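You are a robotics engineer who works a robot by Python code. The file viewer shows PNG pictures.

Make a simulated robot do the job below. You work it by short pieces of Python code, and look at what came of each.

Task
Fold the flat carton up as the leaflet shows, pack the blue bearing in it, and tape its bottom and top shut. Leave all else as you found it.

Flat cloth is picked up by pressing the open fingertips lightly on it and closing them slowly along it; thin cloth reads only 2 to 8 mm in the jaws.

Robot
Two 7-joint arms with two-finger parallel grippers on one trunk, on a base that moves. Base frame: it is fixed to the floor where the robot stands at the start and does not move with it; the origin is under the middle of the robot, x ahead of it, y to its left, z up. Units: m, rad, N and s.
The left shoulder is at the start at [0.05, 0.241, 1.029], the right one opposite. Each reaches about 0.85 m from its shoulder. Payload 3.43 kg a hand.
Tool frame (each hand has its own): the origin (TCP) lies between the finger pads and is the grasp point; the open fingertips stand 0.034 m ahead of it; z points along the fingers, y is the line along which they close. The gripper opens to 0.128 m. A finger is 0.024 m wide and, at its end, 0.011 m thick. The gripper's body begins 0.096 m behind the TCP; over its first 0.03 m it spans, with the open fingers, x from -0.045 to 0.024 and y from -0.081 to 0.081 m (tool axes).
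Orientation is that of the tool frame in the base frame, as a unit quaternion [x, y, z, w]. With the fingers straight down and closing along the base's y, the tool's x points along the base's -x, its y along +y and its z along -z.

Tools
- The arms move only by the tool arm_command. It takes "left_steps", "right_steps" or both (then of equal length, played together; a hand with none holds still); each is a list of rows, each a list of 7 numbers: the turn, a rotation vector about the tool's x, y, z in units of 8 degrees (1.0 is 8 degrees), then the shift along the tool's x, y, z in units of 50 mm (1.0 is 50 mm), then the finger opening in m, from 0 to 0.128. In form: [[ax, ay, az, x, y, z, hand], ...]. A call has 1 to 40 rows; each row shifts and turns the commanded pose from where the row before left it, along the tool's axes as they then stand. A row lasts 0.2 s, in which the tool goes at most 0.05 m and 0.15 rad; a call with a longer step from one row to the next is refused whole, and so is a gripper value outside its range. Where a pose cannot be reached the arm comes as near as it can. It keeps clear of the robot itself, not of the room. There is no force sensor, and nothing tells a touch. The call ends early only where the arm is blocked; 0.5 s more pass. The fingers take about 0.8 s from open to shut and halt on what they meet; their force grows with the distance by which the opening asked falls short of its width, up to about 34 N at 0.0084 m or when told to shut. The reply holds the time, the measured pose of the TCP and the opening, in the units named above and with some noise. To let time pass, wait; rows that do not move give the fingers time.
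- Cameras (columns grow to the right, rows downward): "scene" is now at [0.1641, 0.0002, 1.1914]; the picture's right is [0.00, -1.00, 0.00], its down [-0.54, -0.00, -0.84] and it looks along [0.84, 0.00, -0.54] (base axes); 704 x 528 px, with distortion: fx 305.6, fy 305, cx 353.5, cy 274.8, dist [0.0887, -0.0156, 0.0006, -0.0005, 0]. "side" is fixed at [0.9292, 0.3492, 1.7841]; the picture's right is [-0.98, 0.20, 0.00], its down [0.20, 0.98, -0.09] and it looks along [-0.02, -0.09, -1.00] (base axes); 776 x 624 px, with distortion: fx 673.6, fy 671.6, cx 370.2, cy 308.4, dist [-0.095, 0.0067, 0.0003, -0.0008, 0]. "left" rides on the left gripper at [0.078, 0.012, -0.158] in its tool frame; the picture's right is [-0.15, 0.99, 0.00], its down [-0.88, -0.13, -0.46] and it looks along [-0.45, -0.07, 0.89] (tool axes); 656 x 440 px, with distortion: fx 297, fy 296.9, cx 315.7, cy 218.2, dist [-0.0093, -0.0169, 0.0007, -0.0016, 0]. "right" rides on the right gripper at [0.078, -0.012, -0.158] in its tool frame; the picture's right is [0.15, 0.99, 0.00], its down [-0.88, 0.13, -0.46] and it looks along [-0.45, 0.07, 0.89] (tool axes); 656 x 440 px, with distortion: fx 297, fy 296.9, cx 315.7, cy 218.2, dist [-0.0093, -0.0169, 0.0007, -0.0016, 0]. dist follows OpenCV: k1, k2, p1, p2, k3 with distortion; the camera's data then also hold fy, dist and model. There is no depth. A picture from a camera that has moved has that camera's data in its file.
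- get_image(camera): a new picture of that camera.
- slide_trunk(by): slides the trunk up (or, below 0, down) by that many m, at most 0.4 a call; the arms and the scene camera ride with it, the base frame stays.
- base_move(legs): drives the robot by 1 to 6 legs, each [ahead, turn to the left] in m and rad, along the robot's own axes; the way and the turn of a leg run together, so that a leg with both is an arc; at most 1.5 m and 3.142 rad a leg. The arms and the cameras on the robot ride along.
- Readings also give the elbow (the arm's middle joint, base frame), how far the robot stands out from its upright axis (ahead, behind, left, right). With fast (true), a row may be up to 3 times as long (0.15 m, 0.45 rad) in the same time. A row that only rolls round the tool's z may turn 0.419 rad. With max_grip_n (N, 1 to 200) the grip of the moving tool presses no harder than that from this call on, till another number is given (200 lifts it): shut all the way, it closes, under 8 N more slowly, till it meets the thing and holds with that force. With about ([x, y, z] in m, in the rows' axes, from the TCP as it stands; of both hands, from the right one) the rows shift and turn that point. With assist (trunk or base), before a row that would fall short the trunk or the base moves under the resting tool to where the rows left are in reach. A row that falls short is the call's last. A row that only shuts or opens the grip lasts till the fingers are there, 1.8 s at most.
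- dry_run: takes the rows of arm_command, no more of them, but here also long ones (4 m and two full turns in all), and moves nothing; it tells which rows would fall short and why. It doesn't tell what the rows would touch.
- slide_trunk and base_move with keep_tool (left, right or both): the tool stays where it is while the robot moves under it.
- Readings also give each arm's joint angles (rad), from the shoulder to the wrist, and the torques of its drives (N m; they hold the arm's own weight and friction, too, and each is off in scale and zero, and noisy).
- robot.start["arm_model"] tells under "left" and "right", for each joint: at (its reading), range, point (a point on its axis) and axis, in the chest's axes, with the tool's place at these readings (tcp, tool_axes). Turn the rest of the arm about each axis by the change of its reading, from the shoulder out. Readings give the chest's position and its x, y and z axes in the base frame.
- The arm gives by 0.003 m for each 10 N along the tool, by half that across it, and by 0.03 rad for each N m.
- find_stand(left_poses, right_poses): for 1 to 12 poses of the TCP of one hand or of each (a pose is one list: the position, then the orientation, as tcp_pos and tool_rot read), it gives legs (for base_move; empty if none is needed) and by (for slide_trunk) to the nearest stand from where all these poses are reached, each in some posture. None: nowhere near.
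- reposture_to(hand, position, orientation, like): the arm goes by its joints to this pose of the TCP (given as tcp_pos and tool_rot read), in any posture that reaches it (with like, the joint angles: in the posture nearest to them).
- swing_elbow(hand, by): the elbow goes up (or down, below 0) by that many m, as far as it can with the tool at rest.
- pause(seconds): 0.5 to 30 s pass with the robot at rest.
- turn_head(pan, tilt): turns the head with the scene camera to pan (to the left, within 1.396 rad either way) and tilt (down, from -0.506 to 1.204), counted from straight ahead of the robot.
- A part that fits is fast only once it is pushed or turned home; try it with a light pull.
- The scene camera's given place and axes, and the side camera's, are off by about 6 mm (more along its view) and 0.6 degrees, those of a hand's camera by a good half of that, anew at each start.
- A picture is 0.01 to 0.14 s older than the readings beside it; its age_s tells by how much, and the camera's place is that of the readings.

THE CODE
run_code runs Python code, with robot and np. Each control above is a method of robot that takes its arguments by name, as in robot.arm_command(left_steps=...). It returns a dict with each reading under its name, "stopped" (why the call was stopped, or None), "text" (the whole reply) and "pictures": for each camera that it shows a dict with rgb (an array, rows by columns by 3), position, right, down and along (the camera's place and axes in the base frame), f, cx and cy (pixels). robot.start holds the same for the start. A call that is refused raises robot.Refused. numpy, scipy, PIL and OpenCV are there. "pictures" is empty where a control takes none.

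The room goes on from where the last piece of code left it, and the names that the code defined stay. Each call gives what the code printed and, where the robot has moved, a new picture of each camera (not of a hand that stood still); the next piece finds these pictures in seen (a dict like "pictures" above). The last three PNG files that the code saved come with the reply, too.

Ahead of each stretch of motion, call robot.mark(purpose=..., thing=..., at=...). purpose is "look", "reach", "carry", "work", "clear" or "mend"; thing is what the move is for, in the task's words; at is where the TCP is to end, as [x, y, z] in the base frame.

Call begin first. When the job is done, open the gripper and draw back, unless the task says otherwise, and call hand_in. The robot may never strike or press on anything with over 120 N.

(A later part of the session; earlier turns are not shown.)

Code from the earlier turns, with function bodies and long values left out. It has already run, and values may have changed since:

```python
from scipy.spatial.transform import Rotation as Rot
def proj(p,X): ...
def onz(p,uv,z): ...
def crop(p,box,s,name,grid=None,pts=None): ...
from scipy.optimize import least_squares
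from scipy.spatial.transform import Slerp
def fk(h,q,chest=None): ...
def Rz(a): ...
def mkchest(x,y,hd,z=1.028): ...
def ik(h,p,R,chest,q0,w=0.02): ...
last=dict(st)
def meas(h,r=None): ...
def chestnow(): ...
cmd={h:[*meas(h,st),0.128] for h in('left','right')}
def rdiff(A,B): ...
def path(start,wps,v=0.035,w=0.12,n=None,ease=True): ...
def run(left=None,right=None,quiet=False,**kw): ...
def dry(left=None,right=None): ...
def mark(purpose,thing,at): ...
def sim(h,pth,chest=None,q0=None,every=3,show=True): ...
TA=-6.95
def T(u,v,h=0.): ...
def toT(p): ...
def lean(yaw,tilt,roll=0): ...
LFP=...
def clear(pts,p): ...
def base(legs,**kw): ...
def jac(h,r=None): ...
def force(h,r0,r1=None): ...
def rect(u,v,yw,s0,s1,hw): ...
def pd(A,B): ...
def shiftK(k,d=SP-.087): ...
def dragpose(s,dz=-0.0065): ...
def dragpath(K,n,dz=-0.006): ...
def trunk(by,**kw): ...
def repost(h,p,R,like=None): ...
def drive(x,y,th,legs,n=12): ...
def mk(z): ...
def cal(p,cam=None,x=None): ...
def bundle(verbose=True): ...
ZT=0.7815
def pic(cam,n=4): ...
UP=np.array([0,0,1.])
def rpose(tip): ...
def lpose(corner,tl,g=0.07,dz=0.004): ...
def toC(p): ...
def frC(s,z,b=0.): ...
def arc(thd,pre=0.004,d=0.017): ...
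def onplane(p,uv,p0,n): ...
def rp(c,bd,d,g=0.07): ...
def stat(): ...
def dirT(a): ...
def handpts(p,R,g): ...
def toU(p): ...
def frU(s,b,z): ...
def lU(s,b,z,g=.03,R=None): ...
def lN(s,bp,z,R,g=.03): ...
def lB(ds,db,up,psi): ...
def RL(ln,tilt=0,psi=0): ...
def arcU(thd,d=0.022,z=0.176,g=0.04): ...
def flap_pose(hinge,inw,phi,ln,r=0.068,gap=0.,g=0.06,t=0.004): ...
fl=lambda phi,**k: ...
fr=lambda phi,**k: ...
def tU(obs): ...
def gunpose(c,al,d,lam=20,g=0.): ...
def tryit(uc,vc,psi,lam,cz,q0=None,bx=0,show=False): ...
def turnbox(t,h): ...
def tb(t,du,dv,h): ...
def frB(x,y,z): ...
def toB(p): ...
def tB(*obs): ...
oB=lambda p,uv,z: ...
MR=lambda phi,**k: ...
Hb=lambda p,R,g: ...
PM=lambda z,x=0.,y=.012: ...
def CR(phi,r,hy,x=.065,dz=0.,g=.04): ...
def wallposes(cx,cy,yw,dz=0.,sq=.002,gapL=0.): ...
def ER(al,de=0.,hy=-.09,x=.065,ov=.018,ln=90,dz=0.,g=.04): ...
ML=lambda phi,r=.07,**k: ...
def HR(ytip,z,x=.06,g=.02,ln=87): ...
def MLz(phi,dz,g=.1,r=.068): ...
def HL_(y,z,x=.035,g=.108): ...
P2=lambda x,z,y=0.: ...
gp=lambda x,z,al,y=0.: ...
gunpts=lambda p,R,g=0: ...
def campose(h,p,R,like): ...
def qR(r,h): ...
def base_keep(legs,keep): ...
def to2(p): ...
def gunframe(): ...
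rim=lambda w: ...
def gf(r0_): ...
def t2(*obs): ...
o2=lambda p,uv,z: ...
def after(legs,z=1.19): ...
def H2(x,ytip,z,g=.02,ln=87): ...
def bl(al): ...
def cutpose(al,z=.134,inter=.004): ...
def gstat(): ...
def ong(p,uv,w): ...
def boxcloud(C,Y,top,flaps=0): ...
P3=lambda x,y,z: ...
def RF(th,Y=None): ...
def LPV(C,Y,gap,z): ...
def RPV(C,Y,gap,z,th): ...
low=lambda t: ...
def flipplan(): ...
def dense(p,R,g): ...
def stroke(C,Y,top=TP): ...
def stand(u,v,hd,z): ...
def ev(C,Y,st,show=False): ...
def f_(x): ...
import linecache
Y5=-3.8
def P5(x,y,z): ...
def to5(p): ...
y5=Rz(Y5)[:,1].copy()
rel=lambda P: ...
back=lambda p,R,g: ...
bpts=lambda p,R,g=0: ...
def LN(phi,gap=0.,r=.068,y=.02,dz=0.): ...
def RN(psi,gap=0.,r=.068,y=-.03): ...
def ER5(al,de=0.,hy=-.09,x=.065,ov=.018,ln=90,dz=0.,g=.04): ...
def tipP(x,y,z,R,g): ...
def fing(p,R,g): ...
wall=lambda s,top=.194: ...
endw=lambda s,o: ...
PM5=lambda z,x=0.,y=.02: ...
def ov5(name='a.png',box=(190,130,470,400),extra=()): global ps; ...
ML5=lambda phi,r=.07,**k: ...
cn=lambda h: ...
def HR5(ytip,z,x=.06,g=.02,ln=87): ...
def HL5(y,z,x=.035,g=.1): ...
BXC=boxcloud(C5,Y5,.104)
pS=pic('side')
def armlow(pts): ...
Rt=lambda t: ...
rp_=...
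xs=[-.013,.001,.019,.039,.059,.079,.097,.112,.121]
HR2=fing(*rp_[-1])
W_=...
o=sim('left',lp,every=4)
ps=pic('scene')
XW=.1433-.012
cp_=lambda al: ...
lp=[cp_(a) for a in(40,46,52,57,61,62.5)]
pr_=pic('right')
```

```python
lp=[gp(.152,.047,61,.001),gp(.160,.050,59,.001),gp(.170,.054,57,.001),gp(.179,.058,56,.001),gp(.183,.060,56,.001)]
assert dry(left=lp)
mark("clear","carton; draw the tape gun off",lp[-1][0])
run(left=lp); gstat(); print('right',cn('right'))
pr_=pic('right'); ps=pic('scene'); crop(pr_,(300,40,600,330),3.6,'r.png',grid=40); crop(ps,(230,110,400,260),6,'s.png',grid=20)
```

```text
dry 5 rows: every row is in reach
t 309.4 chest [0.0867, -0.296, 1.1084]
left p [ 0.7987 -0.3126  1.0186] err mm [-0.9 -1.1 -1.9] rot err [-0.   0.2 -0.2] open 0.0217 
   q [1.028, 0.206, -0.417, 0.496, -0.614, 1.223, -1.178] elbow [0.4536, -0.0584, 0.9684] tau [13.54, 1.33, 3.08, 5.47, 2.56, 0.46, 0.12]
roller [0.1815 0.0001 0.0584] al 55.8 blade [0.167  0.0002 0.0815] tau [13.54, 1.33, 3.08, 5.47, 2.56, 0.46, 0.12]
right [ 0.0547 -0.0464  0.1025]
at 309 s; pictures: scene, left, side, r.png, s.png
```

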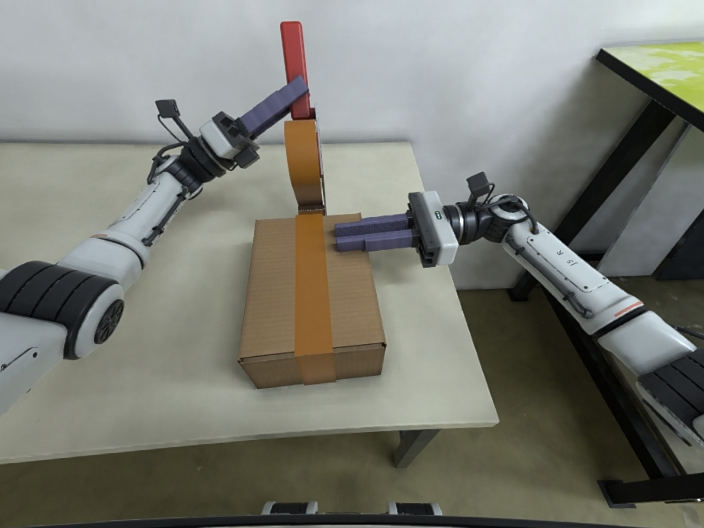

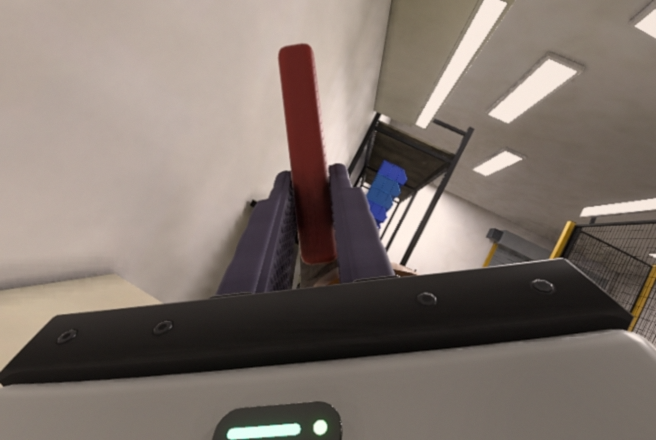

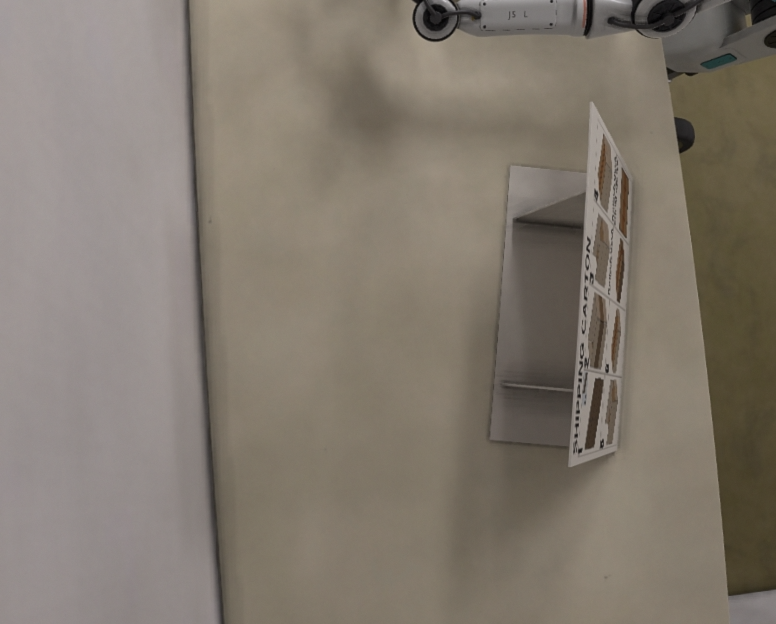

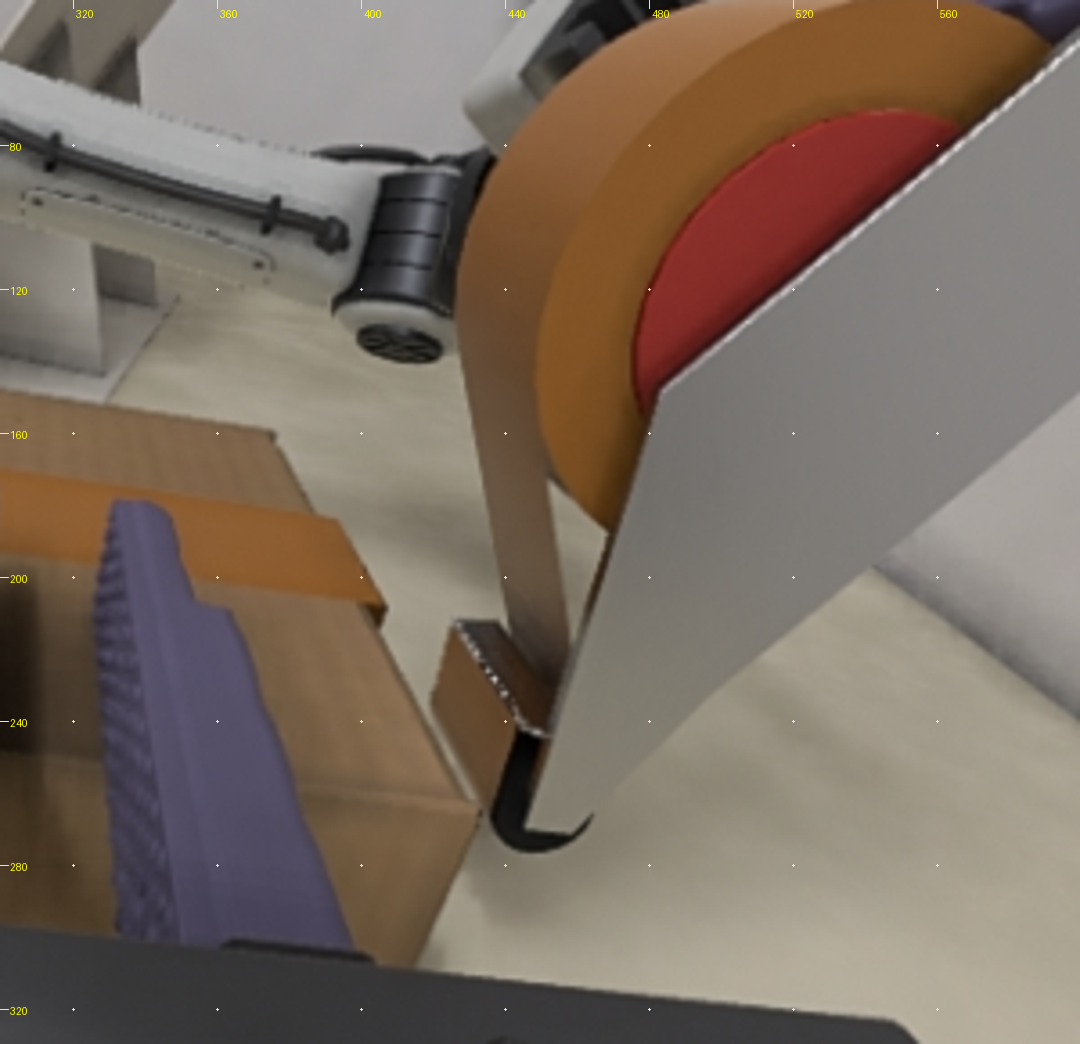

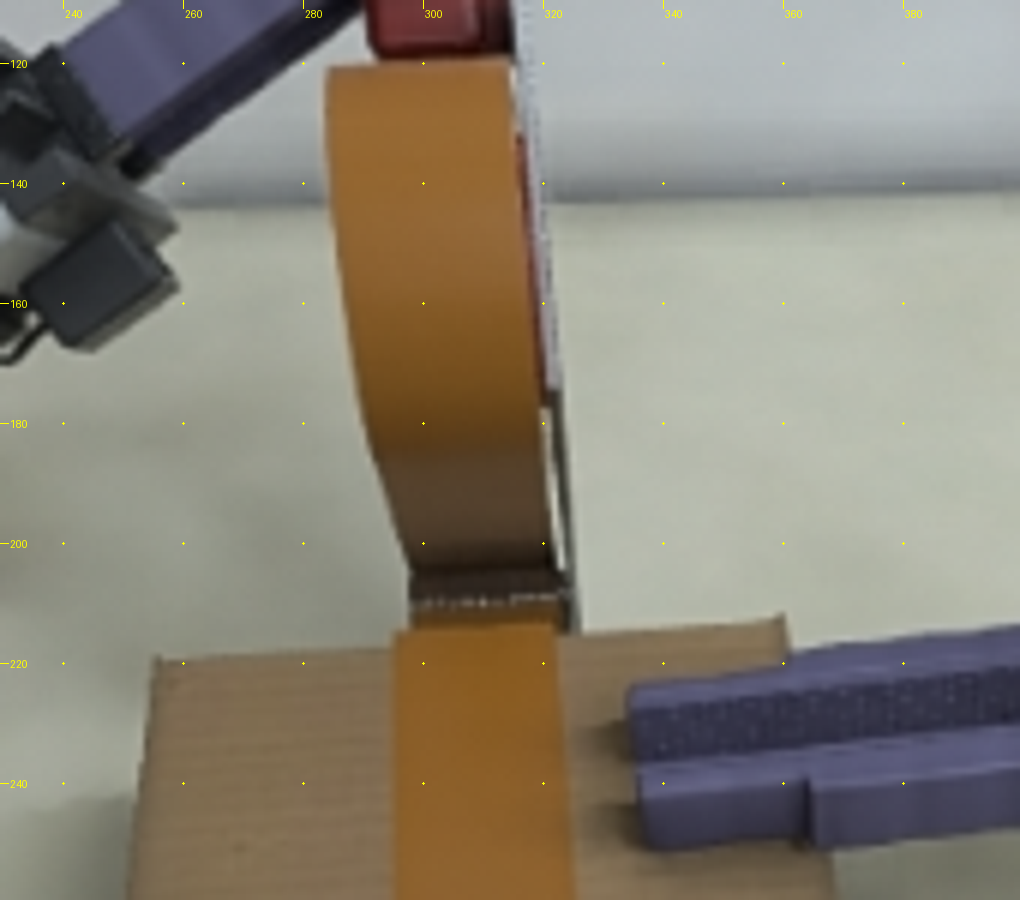

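```python
pG0=np.array([.7495,.6574,.8249]); RG0=lean(.7,30,180)
print('gun home T',toT(pG0),'LFP',np.round(np.array([toT(x) for x in LFP]).min(0),3),np.round(np.array([toT(x) for x in LFP]).max(0),3),len(LFP))
for uv,z in[((515,297),0),((608,492),0),((599,51),.9),((704,130),.9),((599,51),.8),((704,130),.8)]: print(uv,z,np.round(onz(ps,uv,z),2))
for nm in['GUN0','GUN_HOME','pG','G0']:
    if nm in globals(): print(nm,globals()[nm])
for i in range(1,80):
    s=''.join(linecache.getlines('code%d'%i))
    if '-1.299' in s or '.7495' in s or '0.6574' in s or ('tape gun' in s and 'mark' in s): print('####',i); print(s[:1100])
p0_=robot.start['pictures']['side']; crop(p0_,(330,430,620,624),3.5,'a.png',grid=20,pts=proj(pS,gunpts(pG0,RG0)))
```

```text
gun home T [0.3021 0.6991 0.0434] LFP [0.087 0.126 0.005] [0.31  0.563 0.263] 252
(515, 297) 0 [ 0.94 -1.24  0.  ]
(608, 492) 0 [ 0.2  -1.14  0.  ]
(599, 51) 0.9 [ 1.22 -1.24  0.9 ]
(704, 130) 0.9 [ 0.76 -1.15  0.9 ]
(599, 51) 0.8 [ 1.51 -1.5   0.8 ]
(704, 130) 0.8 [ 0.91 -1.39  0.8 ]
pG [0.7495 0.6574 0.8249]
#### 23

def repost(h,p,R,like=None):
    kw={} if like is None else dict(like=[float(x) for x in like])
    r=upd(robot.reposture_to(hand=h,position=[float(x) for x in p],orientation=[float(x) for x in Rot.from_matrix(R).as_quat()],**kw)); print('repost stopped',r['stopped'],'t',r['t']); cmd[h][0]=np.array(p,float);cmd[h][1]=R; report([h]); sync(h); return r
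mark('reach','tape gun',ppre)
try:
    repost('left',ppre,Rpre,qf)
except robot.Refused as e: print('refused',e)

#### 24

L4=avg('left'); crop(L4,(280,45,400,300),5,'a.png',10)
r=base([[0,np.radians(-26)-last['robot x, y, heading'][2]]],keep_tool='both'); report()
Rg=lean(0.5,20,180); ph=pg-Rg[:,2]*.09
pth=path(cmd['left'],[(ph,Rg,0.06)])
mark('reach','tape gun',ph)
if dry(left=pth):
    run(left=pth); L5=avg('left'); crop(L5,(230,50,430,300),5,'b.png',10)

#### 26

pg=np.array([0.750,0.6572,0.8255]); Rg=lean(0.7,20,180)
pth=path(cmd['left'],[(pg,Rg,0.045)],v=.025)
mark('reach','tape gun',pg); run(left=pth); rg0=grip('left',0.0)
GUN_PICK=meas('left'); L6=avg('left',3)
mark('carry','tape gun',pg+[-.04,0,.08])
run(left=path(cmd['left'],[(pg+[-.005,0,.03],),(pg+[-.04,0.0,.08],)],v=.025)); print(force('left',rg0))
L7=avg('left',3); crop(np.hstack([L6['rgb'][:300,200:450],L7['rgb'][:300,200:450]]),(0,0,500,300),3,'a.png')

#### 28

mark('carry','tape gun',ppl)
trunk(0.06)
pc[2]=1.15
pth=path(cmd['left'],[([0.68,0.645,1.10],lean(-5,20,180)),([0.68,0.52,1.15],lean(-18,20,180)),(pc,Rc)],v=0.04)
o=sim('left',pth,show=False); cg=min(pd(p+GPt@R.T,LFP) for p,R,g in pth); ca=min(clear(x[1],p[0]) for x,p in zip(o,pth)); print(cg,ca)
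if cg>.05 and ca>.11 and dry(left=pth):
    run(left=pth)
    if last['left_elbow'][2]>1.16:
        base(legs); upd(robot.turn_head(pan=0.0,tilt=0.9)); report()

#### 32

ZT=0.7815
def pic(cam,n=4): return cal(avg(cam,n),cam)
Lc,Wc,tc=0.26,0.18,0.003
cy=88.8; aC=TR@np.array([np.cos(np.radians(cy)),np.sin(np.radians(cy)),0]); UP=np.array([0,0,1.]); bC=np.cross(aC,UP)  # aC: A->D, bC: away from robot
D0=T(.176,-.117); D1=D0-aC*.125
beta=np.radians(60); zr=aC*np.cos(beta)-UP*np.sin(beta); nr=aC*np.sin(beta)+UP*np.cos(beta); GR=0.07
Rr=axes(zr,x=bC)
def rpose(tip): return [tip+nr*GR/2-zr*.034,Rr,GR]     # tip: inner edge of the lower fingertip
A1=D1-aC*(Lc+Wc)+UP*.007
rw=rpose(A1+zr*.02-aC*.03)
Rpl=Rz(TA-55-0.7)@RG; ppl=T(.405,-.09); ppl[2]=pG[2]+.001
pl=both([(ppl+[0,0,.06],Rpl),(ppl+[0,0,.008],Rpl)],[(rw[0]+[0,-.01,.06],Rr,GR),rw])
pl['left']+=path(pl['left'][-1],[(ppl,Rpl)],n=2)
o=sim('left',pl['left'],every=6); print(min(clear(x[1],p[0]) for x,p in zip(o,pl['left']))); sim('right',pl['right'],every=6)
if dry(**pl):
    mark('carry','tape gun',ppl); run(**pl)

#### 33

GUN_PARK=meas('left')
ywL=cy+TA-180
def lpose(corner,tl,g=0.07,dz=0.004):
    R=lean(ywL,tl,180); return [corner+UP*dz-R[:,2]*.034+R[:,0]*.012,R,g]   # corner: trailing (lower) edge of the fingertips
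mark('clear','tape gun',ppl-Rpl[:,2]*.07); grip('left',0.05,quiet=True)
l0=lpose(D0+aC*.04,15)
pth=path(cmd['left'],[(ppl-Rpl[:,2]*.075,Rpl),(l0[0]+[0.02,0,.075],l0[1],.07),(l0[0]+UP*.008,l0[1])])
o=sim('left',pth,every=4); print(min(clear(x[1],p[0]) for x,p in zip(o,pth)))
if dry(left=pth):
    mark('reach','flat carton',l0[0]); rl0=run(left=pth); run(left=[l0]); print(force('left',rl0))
at 309 s; pictures: a.png
```

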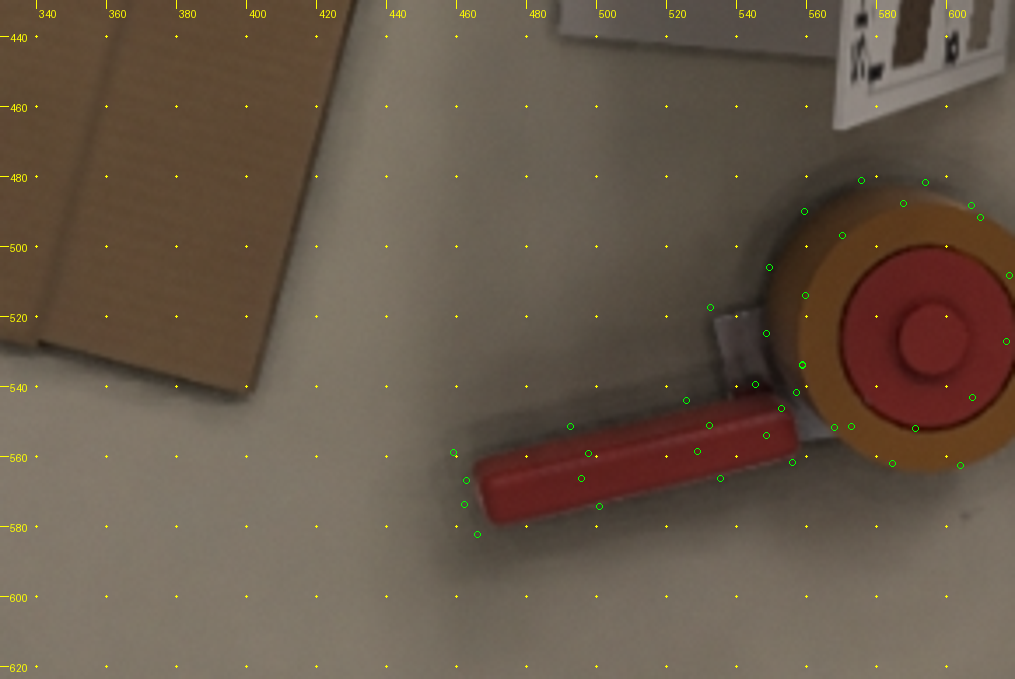

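```python
print('gun-leaflet at home',pd(gunpts(pG0,RG0),LFP),'hand',pd(fing(pG0,RG0,.05),LFP))
for v in(.03,.12,.2,.28):
  for hd in(-30,-19,-8):
    st=stand(-.24,v,hd,1.108); q=np.array([1.2,1.2,-.8,1.4,-1.2,1.3,-.9]); out=[]
    for dz in(.28,.15,0):
        p=pG0+UP*dz; q,e,er=ik('left',p,RG0,st,q); pts=fk('left',q,st)[2]; out.append((np.linalg.norm(pts[5]-pts[1]),e,clear(pts,p)))
    print(v,hd,np.round(out,3).tolist(),np.round(q,2),'elbow',np.round(toT(pts[3]),2))
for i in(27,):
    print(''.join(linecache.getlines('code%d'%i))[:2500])
```

```text
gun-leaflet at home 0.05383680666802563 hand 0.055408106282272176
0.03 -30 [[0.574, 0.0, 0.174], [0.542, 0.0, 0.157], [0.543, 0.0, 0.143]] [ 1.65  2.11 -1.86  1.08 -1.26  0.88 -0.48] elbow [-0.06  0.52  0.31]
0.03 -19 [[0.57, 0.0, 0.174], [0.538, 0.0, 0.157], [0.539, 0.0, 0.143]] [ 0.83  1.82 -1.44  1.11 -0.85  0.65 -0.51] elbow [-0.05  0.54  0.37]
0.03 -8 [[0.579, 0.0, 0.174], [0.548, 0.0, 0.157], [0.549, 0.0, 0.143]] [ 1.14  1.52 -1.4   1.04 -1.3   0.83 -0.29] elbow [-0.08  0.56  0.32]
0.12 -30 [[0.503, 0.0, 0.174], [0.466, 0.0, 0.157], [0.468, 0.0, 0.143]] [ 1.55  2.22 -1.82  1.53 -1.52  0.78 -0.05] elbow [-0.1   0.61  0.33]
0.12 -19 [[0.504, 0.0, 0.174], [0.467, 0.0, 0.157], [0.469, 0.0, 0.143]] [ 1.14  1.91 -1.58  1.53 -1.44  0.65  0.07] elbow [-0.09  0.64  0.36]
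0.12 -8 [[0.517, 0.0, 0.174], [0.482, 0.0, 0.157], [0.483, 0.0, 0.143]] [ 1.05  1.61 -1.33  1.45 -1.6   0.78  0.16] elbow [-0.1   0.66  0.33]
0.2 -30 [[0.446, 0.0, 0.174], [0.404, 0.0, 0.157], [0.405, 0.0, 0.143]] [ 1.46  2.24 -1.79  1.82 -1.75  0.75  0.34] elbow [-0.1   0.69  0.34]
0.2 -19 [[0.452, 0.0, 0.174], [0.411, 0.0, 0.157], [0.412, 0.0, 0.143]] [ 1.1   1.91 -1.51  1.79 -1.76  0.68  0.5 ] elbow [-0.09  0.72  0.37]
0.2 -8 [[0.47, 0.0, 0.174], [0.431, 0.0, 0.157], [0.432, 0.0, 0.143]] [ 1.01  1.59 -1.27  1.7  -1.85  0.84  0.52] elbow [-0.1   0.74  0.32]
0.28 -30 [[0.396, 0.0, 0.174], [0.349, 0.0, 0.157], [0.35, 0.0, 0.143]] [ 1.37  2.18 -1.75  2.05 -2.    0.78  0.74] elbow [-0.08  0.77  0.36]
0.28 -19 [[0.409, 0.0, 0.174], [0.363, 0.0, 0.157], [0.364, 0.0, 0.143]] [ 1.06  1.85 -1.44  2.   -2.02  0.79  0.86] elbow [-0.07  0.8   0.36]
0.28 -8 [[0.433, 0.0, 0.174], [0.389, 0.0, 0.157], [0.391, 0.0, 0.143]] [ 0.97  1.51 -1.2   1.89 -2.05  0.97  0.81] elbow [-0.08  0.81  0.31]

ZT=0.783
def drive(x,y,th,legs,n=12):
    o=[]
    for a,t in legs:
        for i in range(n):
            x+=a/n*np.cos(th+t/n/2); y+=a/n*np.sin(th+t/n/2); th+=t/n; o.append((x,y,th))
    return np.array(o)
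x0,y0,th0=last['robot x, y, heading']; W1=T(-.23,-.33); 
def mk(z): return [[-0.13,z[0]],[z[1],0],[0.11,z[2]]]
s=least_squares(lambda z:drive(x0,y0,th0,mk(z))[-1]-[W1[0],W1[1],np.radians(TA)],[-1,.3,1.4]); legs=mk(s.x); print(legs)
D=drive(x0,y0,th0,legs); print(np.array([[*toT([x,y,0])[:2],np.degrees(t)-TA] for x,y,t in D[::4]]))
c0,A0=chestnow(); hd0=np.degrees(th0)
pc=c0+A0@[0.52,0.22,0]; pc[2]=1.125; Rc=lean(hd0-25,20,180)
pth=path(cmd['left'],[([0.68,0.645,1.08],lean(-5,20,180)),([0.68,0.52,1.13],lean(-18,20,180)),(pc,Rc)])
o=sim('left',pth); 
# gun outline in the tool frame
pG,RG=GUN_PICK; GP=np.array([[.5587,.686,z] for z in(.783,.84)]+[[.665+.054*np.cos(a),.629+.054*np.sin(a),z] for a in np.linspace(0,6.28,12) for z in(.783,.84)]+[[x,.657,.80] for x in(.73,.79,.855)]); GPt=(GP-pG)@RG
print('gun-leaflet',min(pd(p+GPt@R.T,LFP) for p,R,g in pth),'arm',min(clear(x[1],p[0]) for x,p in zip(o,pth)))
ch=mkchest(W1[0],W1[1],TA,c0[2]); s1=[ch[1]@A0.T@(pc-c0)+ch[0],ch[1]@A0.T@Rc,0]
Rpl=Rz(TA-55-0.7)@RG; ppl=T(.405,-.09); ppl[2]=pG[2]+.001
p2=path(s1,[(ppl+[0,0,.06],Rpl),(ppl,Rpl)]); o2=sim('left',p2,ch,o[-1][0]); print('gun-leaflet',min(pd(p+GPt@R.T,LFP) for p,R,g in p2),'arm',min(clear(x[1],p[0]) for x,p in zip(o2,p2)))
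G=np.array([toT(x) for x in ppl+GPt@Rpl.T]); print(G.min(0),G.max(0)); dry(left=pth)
at 309 s; pictures: none, as the robot has not moved
```

```python
C6=P5(-.003,-.001,0); BXC=boxcloud(C6,Y5,.104)
c0,A0=chestnow(); hd0=np.degrees(last['robot x, y, heading'][2]); x0,y0,th0=last['robot x, y, heading']
p0,R0,_=cmd['left']; RK_=lean(-64,30,180); sl=Slerp([0,1],Rot.from_matrix([R0,RK_])); Rt=lambda t: sl(t).as_matrix(); print(toT(p0),np.degrees(np.linalg.norm(rdiff(R0,RK_))))
LKp=[T(.465,-.175,.25),RK_,0]
lp1=path(cmd['left'],[[T(.475,-.255,.285),Rt(.12),0],[T(.475,-.205,.29),Rt(.5),0],LKp],v=.03,w=.12)
pc=c0+A0@[.52,.22,0]; pc[2]=1.045; Rc=lean(hd0-25,30,180)
lp2=path(LKp,[[pc,Rc,0]],v=.033)
pr0,Rr0,_=cmd['right']; RT=[T(.13,-.47,.23),lean(Y5+75,68,180),.06]
rp1=path(cmd['right'],[[pr0+UP*.035-y5*.008,Rr0,.025],RT],v=.03)
o=sim('left',lp1+lp2,show=False); orr=sim('right',rp1,show=False)
for (p,R,g),(q,pts) in list(zip(lp1+lp2,o))[::2]:
    print(np.round(toT(p),2),np.round(q,2),'sw %.2f box %.3f lf %.3f gun-lf %.3f'%(np.linalg.norm(pts[5]-pts[1]),pd(gunpts(p,R),BXC),clear(pts,p),pd(gunpts(p,R),LFP)))
print('right',np.round(orr[-1][0],2),np.round(A0.T@(orr[-1][1][3]-c0),2),[round(float(pd(fing(*x),BXC)),3) for x in rp1])
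WF_=T(-.24,.06); mk=lambda z: [[-0.09,z[0]],[z[1],0],[0.10,z[2]]]
s=least_squares(lambda z:drive(x0,y0,th0,mk(z))[-1]-[WF_[0],WF_[1],np.radians(TA-15)],[-1.4,-.4,1.3]); legs=mk(s.x); print(legs)
D=drive(x0,y0,th0,legs); DZT=.10
armL=np.vstack([np.linspace(o[-1][1][1],o[-1][1][3],8),np.linspace(o[-1][1][3],o[-1][1][5],8)]); gunL=np.vstack([gunpts(pc,Rc),fing(pc,Rc,.022)[::3]]); armR=np.vstack([np.linspace(orr[-1][1][3],orr[-1][1][5],8),fing(*RT)[::3]])
for x,y,t in D[1::3]:
    M=lambda P_: (P_-[x0,y0,0])@Rz(np.degrees(t-th0)).T+[x,y,DZT]
    print(np.round([*toT([x,y,0])[:2]],3),round(np.degrees(t)-TA),'arm-lf %.3f gun-lf %.3f R-box %.2f ymin %.2f'%(pd(M(armL),LFP),pd(M(gunL),LFP),pd(M(armR),BXC),min(M(gunL)[:,1].min(),M(armR)[:,1].min())))
x,y,t=D[-1]; stF=mkchest(x,y,np.degrees(t),c0[2]+DZT); s1=[M(pc[None])[0],Rz(np.degrees(t-th0))@Rc,0]; print(toT(s1[0]))
pw=[[np.array([.70,.50,1.15]),lean(-14,30,180),0],[np.array([.735,.665,1.10]),lean(-1,30,180),0],[pG0+[0,.008,.15],RG0,0],[pG0+UP*.02,RG0,0]]
p3=path(s1,pw,v=.038); o3=sim('left',p3,stF,o[-1][0],show=False)
for (p,R,g),(q,pts) in list(zip(p3,o3))[::2]:
    print(np.round(toT(p),2),np.round(q,2),'sw %.2f lf %.3f gun-lf %.3f hand-lf %.3f'%(np.linalg.norm(pts[5]-pts[1]),clear(pts,p),pd(gunpts(p,R),LFP),pd(fing(p,R,.022),LFP)))
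dry(left=lp1+lp2,right=rp1)
```

```text
[ 0.4691 -0.2566  0.239 ] 90.07693458353138
[ 0.47 -0.26  0.25] [ 1.03  0.24 -0.44  0.58 -0.64  1.18 -1.12] sw 0.60 box 0.041 lf 0.175 gun-lf 0.393
[ 0.48 -0.25  0.29] [ 1.14  0.34 -0.57  0.7  -0.77  1.1  -0.93] sw 0.59 box 0.052 lf 0.147 gun-lf 0.373
[ 0.48 -0.23  0.29] [ 1.26  0.42 -0.69  0.69 -0.9   1.16 -0.83] sw 0.59 box 0.056 lf 0.124 gun-lf 0.327
[ 0.48 -0.21  0.29] [ 1.39  0.46 -0.81  0.66 -1.03  1.25 -0.77] sw 0.59 box 0.079 lf 0.122 gun-lf 0.271
[ 0.47 -0.2   0.29] [ 1.51  0.45 -0.93  0.62 -1.16  1.33 -0.73] sw 0.59 box 0.107 lf 0.144 gun-lf 0.230
[ 0.47 -0.19  0.28] [ 1.6   0.43 -1.05  0.59 -1.29  1.4  -0.71] sw 0.60 box 0.119 lf 0.170 gun-lf 0.200
[ 0.47 -0.18  0.26] [ 1.66  0.39 -1.16  0.6  -1.42  1.45 -0.69] sw 0.59 box 0.117 lf 0.192 gun-lf 0.184
[ 0.46 -0.17  0.25] [ 1.69  0.36 -1.23  0.62 -1.49  1.47 -0.67] sw 0.59 box 0.113 lf 0.203 gun-lf 0.180
[ 0.43 -0.17  0.25] [ 1.65  0.58 -1.24  1.07 -1.52  1.44 -0.33] sw 0.55 box 0.108 lf 0.174 gun-lf 0.140
[ 0.36 -0.15  0.26] [ 1.64  0.8  -1.24  1.52 -1.58  1.43  0.09] sw 0.47 box 0.112 lf 0.180 gun-lf 0.118
[ 0.3  -0.14  0.26] [ 1.66  0.95 -1.23  1.83 -1.62  1.48  0.42] sw 0.40 box 0.117 lf 0.206 gun-lf 0.145
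right [ 0.66  1.28 -0.59  2.21 -0.9   0.85 -0.86] [ 0.12 -0.54 -0.07] [0.002, 0.023, 0.042, 0.06, 0.075, 0.089, 0.101, 0.109, 0.113]
[[-0.09, np.float64(-1.5178067781819269)], [np.float64(-0.3975851381212077), 0], [0.1, np.float64(1.3117070073687593)]]
[-0.256 -0.32 ] -18 arm-lf 0.231 gun-lf 0.244 R-box 0.24 ymin -0.83
[-0.276 -0.31 ] -39 arm-lf 0.287 gun-lf 0.405 R-box 0.33 ymin -0.82
[-0.29  -0.292] -61 arm-lf 0.429 gun-lf 0.569 R-box 0.43 ymin -0.77
[-0.297 -0.271] -83 arm-lf 0.536 gun-lf 0.721 R-box 0.52 ymin -0.85
[-0.297 -0.197] -90 arm-lf 0.506 gun-lf 0.704 R-box 0.53 ymin -0.80
[-0.297 -0.098] -90 arm-lf 0.434 gun-lf 0.609 R-box 0.51 ymin -0.70
[-0.297  0.001] -90 arm-lf 0.365 gun-lf 0.517 R-box 0.50 ymin -0.60
[-0.297  0.101] -90 arm-lf 0.301 gun-lf 0.428 R-box 0.50 ymin -0.50
[-0.295  0.117] -78 arm-lf 0.226 gun-lf 0.312 R-box 0.43 ymin -0.45
[-0.286  0.094] -59 arm-lf 0.189 gun-lf 0.177 R-box 0.30 ymin -0.39
[-0.269  0.075] -40 arm-lf 0.194 gun-lf 0.063 R-box 0.22 ymin -0.44
[-0.248  0.063] -21 arm-lf 0.235 gun-lf 0.057 R-box 0.20 ymin -0.44
[0.3192 0.1351 0.3635]
[0.32 0.15 0.36] [ 1.67  1.   -1.23  1.9  -1.63  1.5   0.49] sw 0.39 lf 0.126 gun-lf 0.058 hand-lf 0.096
[0.31 0.22 0.37] [ 1.67  1.2  -1.2   1.98 -1.59  1.51  0.47] sw 0.37 lf 0.116 gun-lf 0.060 hand-lf 0.084
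[0.3  0.29 0.37] [ 1.67  1.4  -1.18  2.01 -1.55  1.53  0.41] sw 0.36 lf 0.109 gun-lf 0.061 hand-lf 0.075
[0.29 0.37 0.37] [ 1.68  1.57 -1.17  1.98 -1.53  1.53  0.32] sw 0.37 lf 0.105 gun-lf 0.064 hand-lf 0.069
[0.28 0.44 0.37] [ 1.68  1.7  -1.18  1.92 -1.53  1.54  0.22] sw 0.38 lf 0.106 gun-lf 0.069 hand-lf 0.068
[0.27 0.51 0.37] [ 1.68  1.79 -1.18  1.8  -1.54  1.55  0.12] sw 0.41 lf 0.110 gun-lf 0.076 hand-lf 0.072
[0.27 0.6  0.36] [ 1.68  1.84 -1.19  1.61 -1.57  1.53 -0.02] sw 0.45 lf 0.123 gun-lf 0.082 hand-lf 0.080
[0.28 0.68 0.34] [ 1.66  1.8  -1.23  1.33 -1.6   1.46 -0.19] sw 0.51 lf 0.167 gun-lf 0.115 hand-lf 0.132
[0.29 0.71 0.3 ] [ 1.62  1.79 -1.33  1.25 -1.58  1.33 -0.19] sw 0.52 lf 0.176 gun-lf 0.105 hand-lf 0.146
[0.3  0.71 0.22] [ 1.57  1.8  -1.57  1.26 -1.48  1.05 -0.18] sw 0.52 lf 0.167 gun-lf 0.077 hand-lf 0.106
[0.3  0.71 0.15] [ 1.51  1.76 -1.79  1.23 -1.35  0.8  -0.21] sw 0.52 lf 0.159 gun-lf 0.061 hand-lf 0.081
[0.3  0.7  0.08] [ 1.45  1.67 -2.    1.16 -1.14  0.56 -0.31] sw 0.53 lf 0.147 gun-lf 0.055 hand-lf 0.060
dry 22 rows: every row is in reach
at 309 s; pictures: scene, side
```

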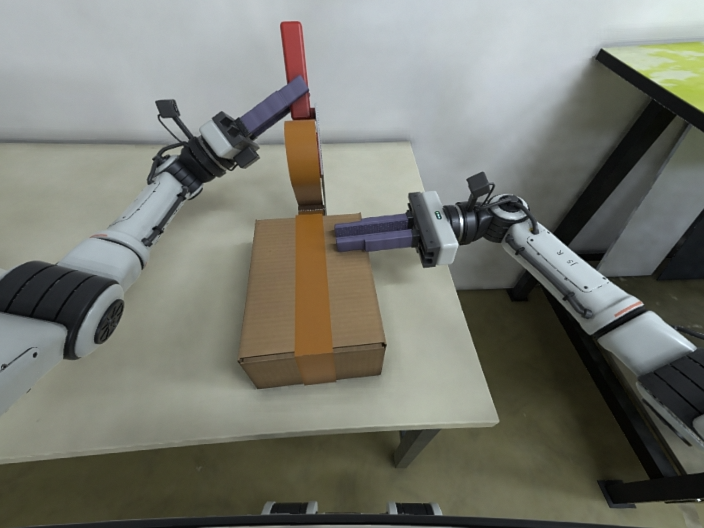

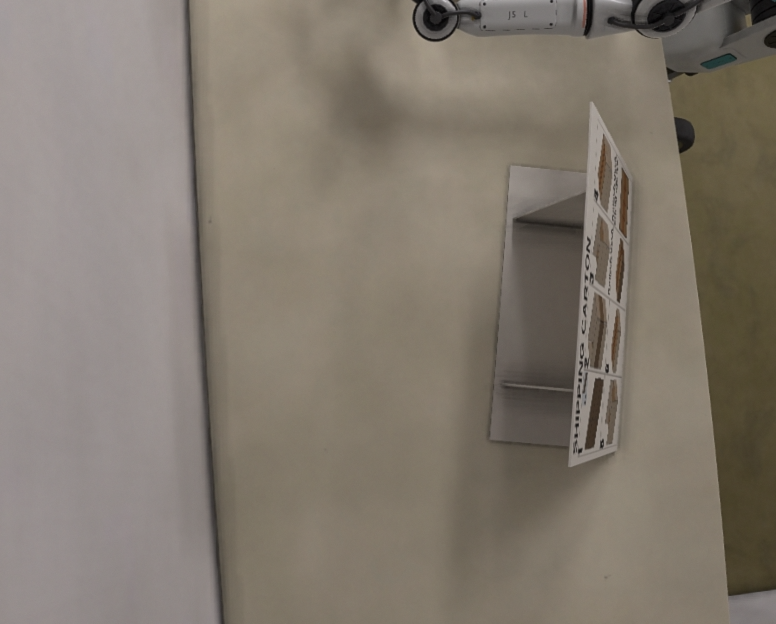

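```python
LKp=[T(.458,-.17,.24),RK_,0]
lp1=path(cmd['left'],[[T(.47,-.255,.28),Rt(.12),0],[T(.468,-.205,.283),Rt(.5),0],LKp],v=.03,w=.12)
print([round(float(pd(gunpts(*x),BXC)),3) for x in lp1])
mark("carry","tape gun, back to where it lay",pG0)
run(left=lp1,right=rp1)
pl_=pic('left',5); ps=pic('scene',4)
FW=np.array([P5(.129,y,z) for y in(-.09,.09) for z in(.003,.1)]+[P5(.129,y,z) for y in(-.024,.024) for z in(.05,)]); uv=proj(pl_,FW); print(np.round(uv))
cx,cy=uv.mean(0).astype(int); crop(pl_,(max(0,cx-90),max(0,cy-90),min(656,cx+90),cy+90),6,'l.png',grid=20,pts=uv); crop(ps,(200,170,440,410),4,'s.png',grid=20)
```

```text
[0.04, 0.043, 0.045, 0.046, 0.049, 0.054, 0.071, 0.09, 0.099, 0.106, 0.111, 0.111, 0.108, 0.105, 0.103]
t 313.6 chest [0.0872, -0.2964, 1.1098]
left p [ 0.8006 -0.2251  1.0196] err mm [ 1.5 -0.9 -1.9] rot err [-0.1  0.1 -0.2] open 0.0217 
   q [1.655, 0.414, -1.236, 0.71, -1.484, 1.45, -0.642] elbow [0.4812, -0.0093, 1.1414] tau [12.9, 0.67, 5.46, 1.16, 0.66, -0.51, -0.03]
right p [ 0.4381 -0.483   1.0127] err mm [ 0.9 -0.7  1.2] rot err [ 0.1 -0.2 -0.1] open 0.0603 
   q [0.656, 1.283, -0.592, 2.21, -0.899, 0.843, -0.869] elbow [0.1146, -0.8453, 1.0426] tau [5.52, 4.62, 7.43, 1.16, 0.85, -1.01, -0.07]
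[[471. 127.]
 [512.  95.]
 [422. 251.]
 [449. 257.]
 [468. 164.]
 [454. 202.]]
at 314 s; pictures: scene, right, left, side, l.png, s.png
```

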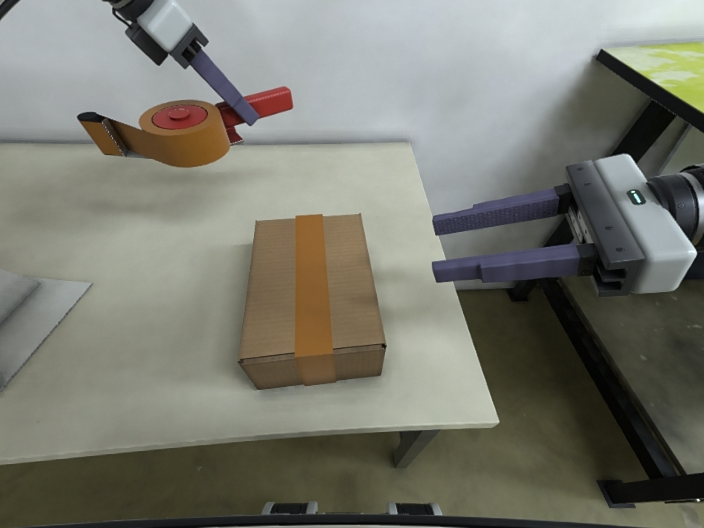

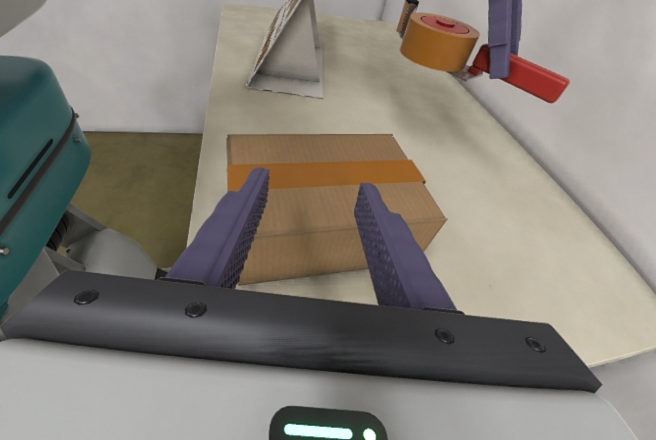

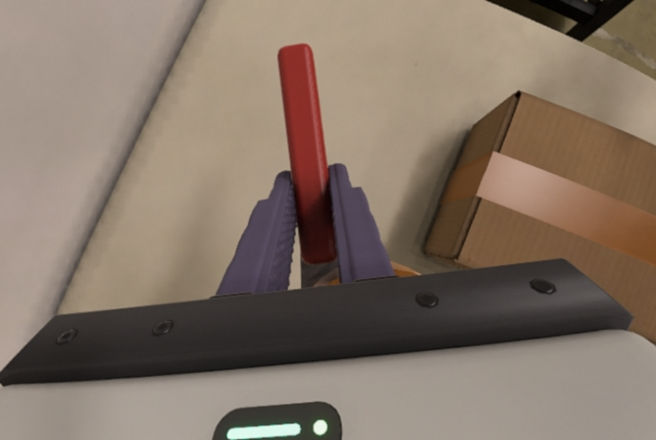

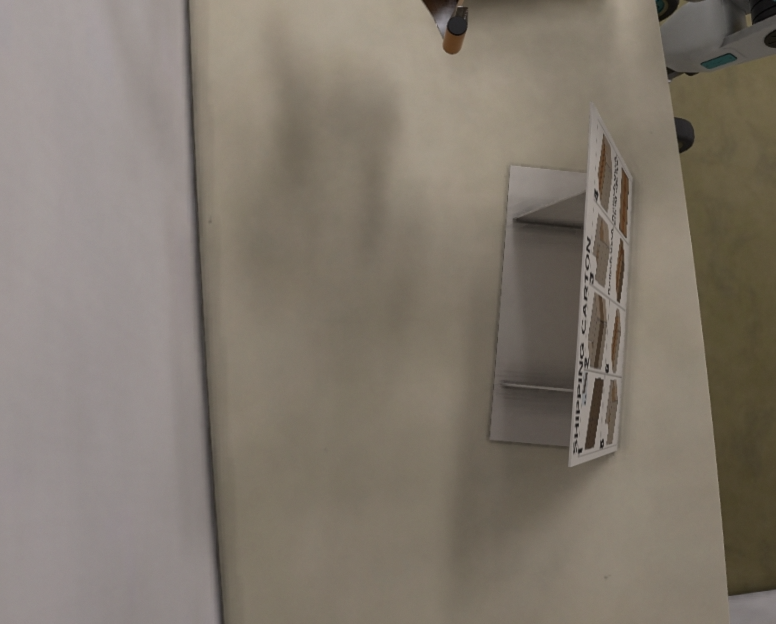

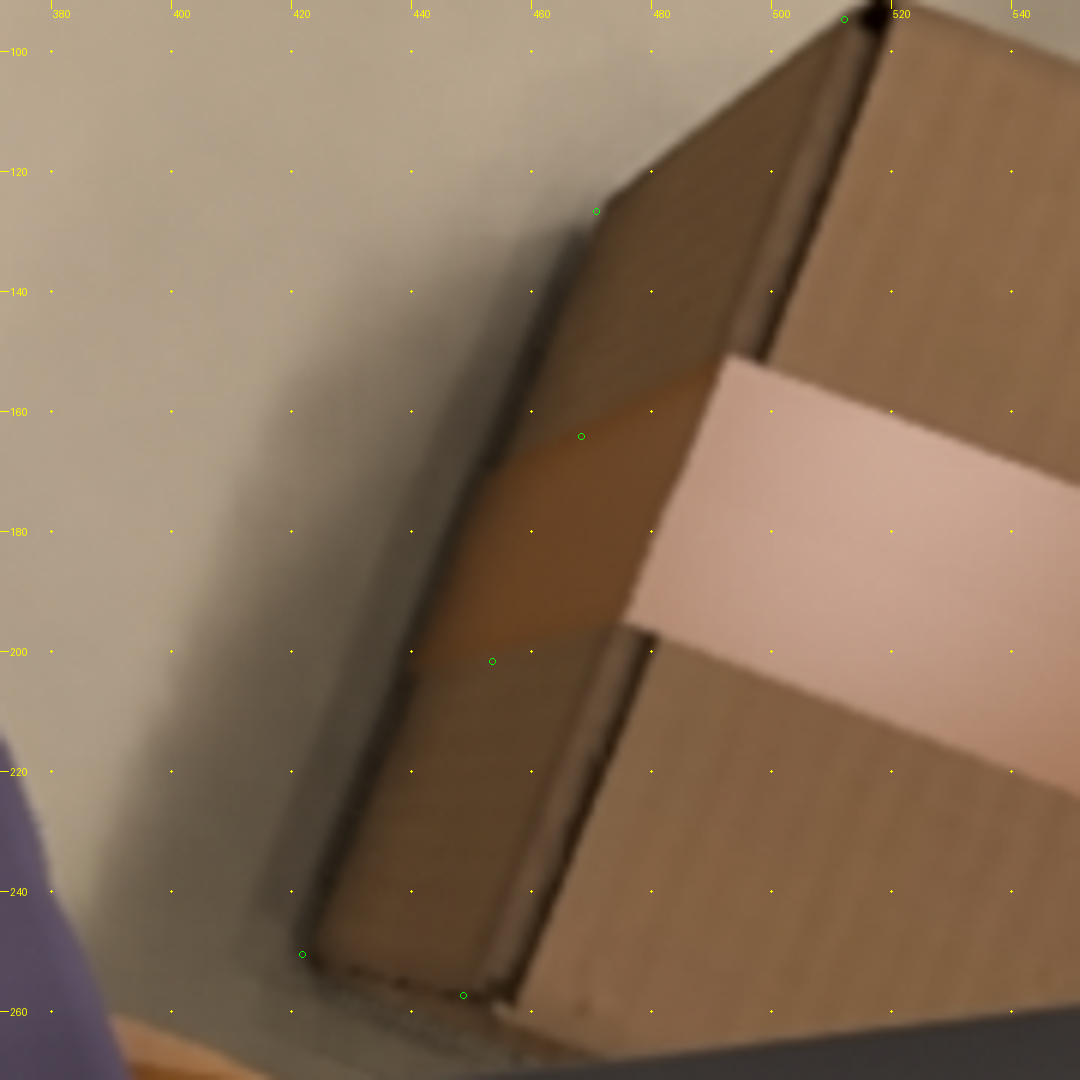

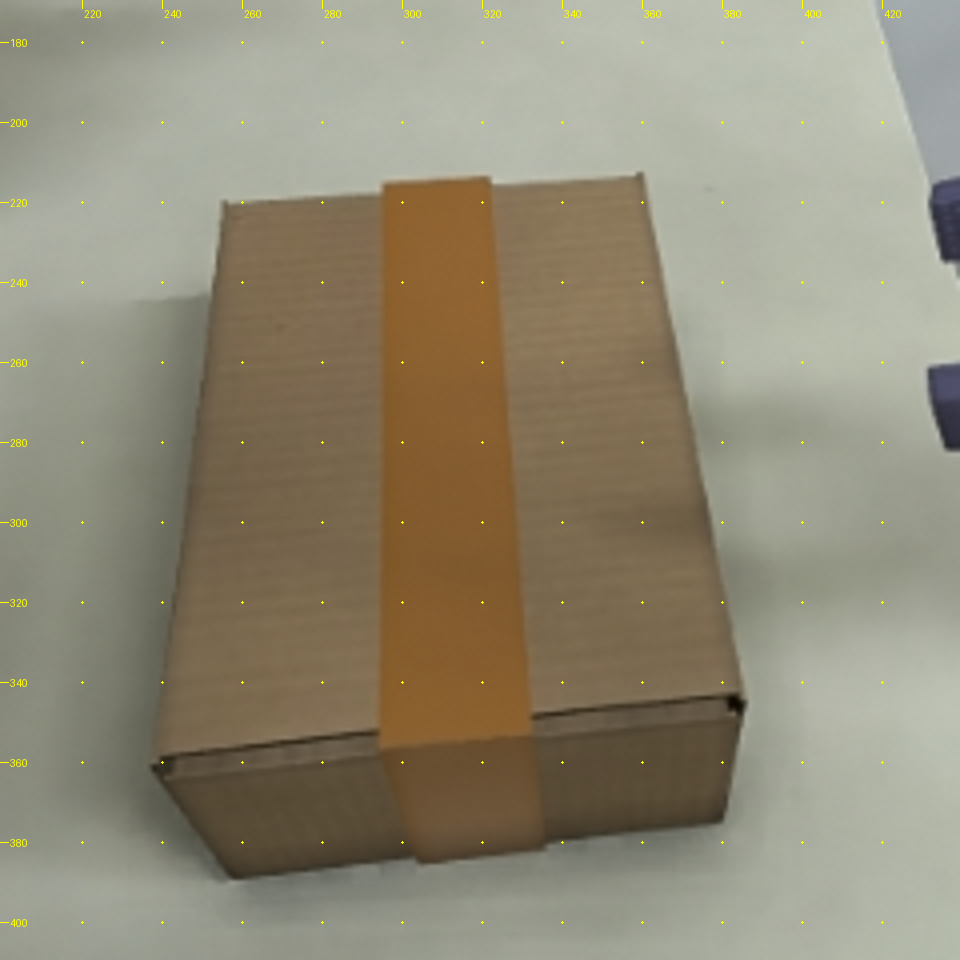

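```python
pc[2]=1.058
lp2=path(cmd['left'],[[pc,Rc,0]],v=.036)
run(left=lp2)
trunk(.10)
x0,y0,th0=last['robot x, y, heading']
s=least_squares(lambda z:drive(x0,y0,th0,mk(z))[-1]-[WF_[0],WF_[1],np.radians(TA-15)],[-1.4,-.4,1.3]); legs=mk(s.x); print(legs)
D=drive(x0,y0,th0,legs)
ptsL=fk('left',np.array(last['left_joint angles']),chestnow())[2]; ptsR=fk('right',np.array(last['right_joint angles']),chestnow())[2]
armL=np.vstack([np.linspace(ptsL[1],ptsL[3],8),np.linspace(ptsL[3],ptsL[5],8)]); gunL=np.vstack([gunpts(*meas('left')),fing(*meas('left'),.022)[::3]]); armR=np.vstack([np.linspace(ptsR[3],ptsR[5],8),fing(*meas('right'),.06)[::3]])
res=[]
for x,y,t in D:
    M=lambda P_: (P_-[x0,y0,0])@Rz(np.degrees(t-th0)).T+[x,y,0]
    res.append([pd(M(armL),LFP),pd(M(gunL),LFP),pd(M(armR),BXC),pd(M(armR),LFP),min(M(gunL)[:,1].min(),M(armR)[:,1].min())])
print(np.round(np.min(res,0),3),'gun low',gunL[:,2].min(),'leaflet top',LFP[:,2].max())
```

```text
t 315.5 chest [0.0874, -0.2958, 1.1096]
left p [ 0.6379 -0.1701  1.0571] err mm [ 1.  -0.8 -0.9] rot err [ 0.1  0.2 -0.2] open 0.0217 
   q [1.721, 0.955, -1.257, 1.861, -1.6, 1.501, 0.48] elbow [0.4057, 0.1388, 1.1445] tau [9.42, -0.52, 7.87, -1.19, -0.24, -0.65, -0.03]
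trunk [0.086, -0.2957, 1.2084] [-0.381, 0.02] None
[[-0.09, np.float64(-1.5178067781819269)], [np.float64(-0.3975851381212077), 0], [0.1, np.float64(1.3117070073687593)]]
[ 0.198  0.069  0.201  0.292 -0.866] gun low 1.113358591807684 leaflet top 1.045
at 317 s; pictures: scene, right, left, side
```

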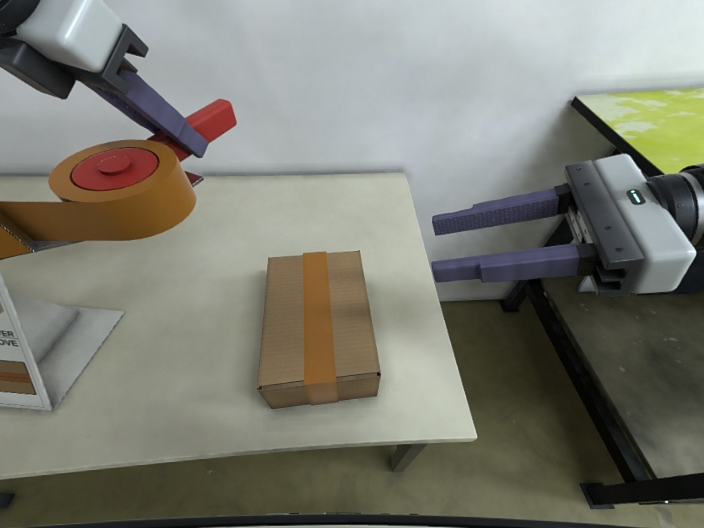

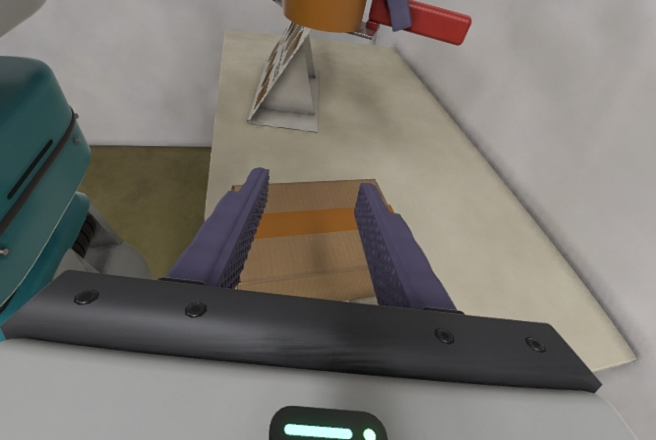

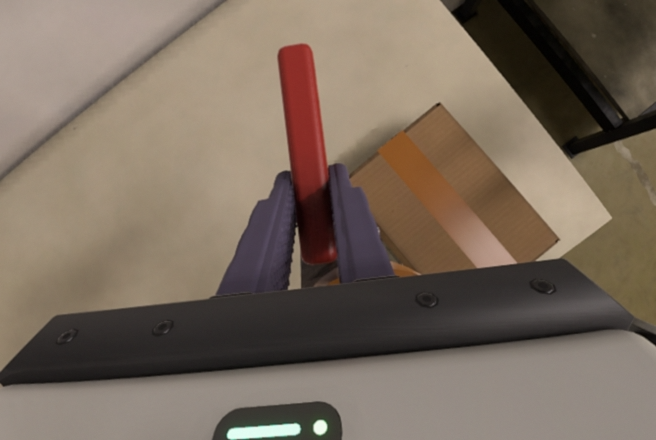

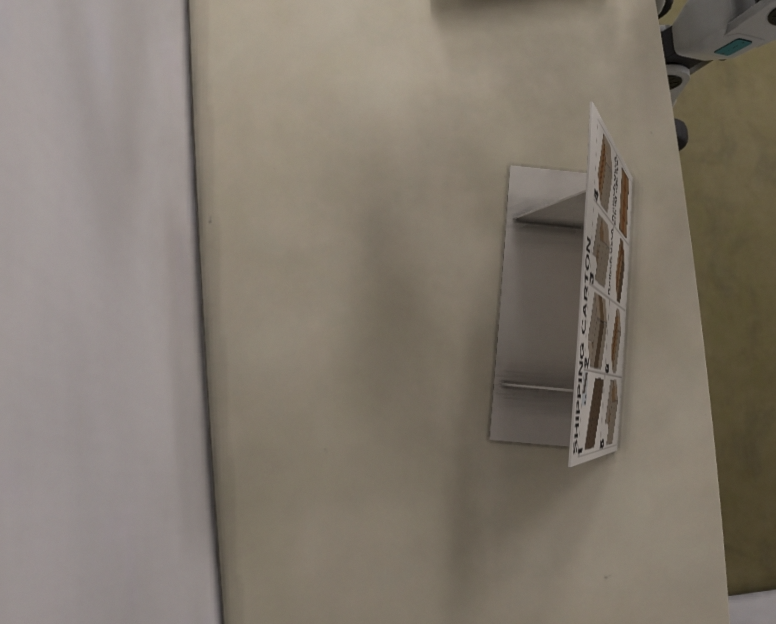

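```python
mark("carry","tape gun, back to where it lay",pG0)
r=base(legs); print(r['text'][:900])
print(toT(meas('left')[0]),last['left_opening'])
```

```text
base [0.1434, 0.0749, -0.43] T [-0.229   0.0475] hd -17.7 stopped None chest [0.144, 0.0769, 1.209]
t: 326.9
left_tcp_pos: [0.7076, 0.0601, 1.1581]
left_tool_rot: [0.877, -0.406, 0.233, 0.109]
left_opening: 0.0217
left_joint angles: [1.728, 0.956, -1.265, 1.859, -1.595, 1.494, 0.478]
left_joint torques: [9.09, -0.69, 7.83, -1.01, -0.55, -0.57, 0.06]
left_elbow: [0.5632, 0.416, 1.2416]
right_tcp_pos: [0.437, -0.1909, 1.1104]
right_tool_rot: [0.728, 0.395, 0.492, -0.267]
right_opening: 0.0603
right_joint angles: [0.665, 1.285, -0.597, 2.208, -0.894, 0.845, -0.869]
right_joint torques: [5.09, 4.94, 7.76, 1.17, 0.94, -1.08, -0.1]
right_elbow: [0.0348, -0.4609, 1.1412]
trunk travel left (down, up): [-0.38, 0.021]
robot x, y, heading: [0.1434, 0.0749, -0.43]
stands out: [0.555, 0.28, 0.552, 0.606]
chest position: [0.144, 0.0769, 1.209]
chest axes: [[0.9108, -0.4128, -0.0004], [0.4128, 0.9108, 0.0002], [0.0003, -0.0003, 1.0]]
head pan, tilt: [-0.002, 0.901]
[0.3328 0.1011 0.3766] 0.0217
at 327 s; pictures: scene, right, left, side
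```

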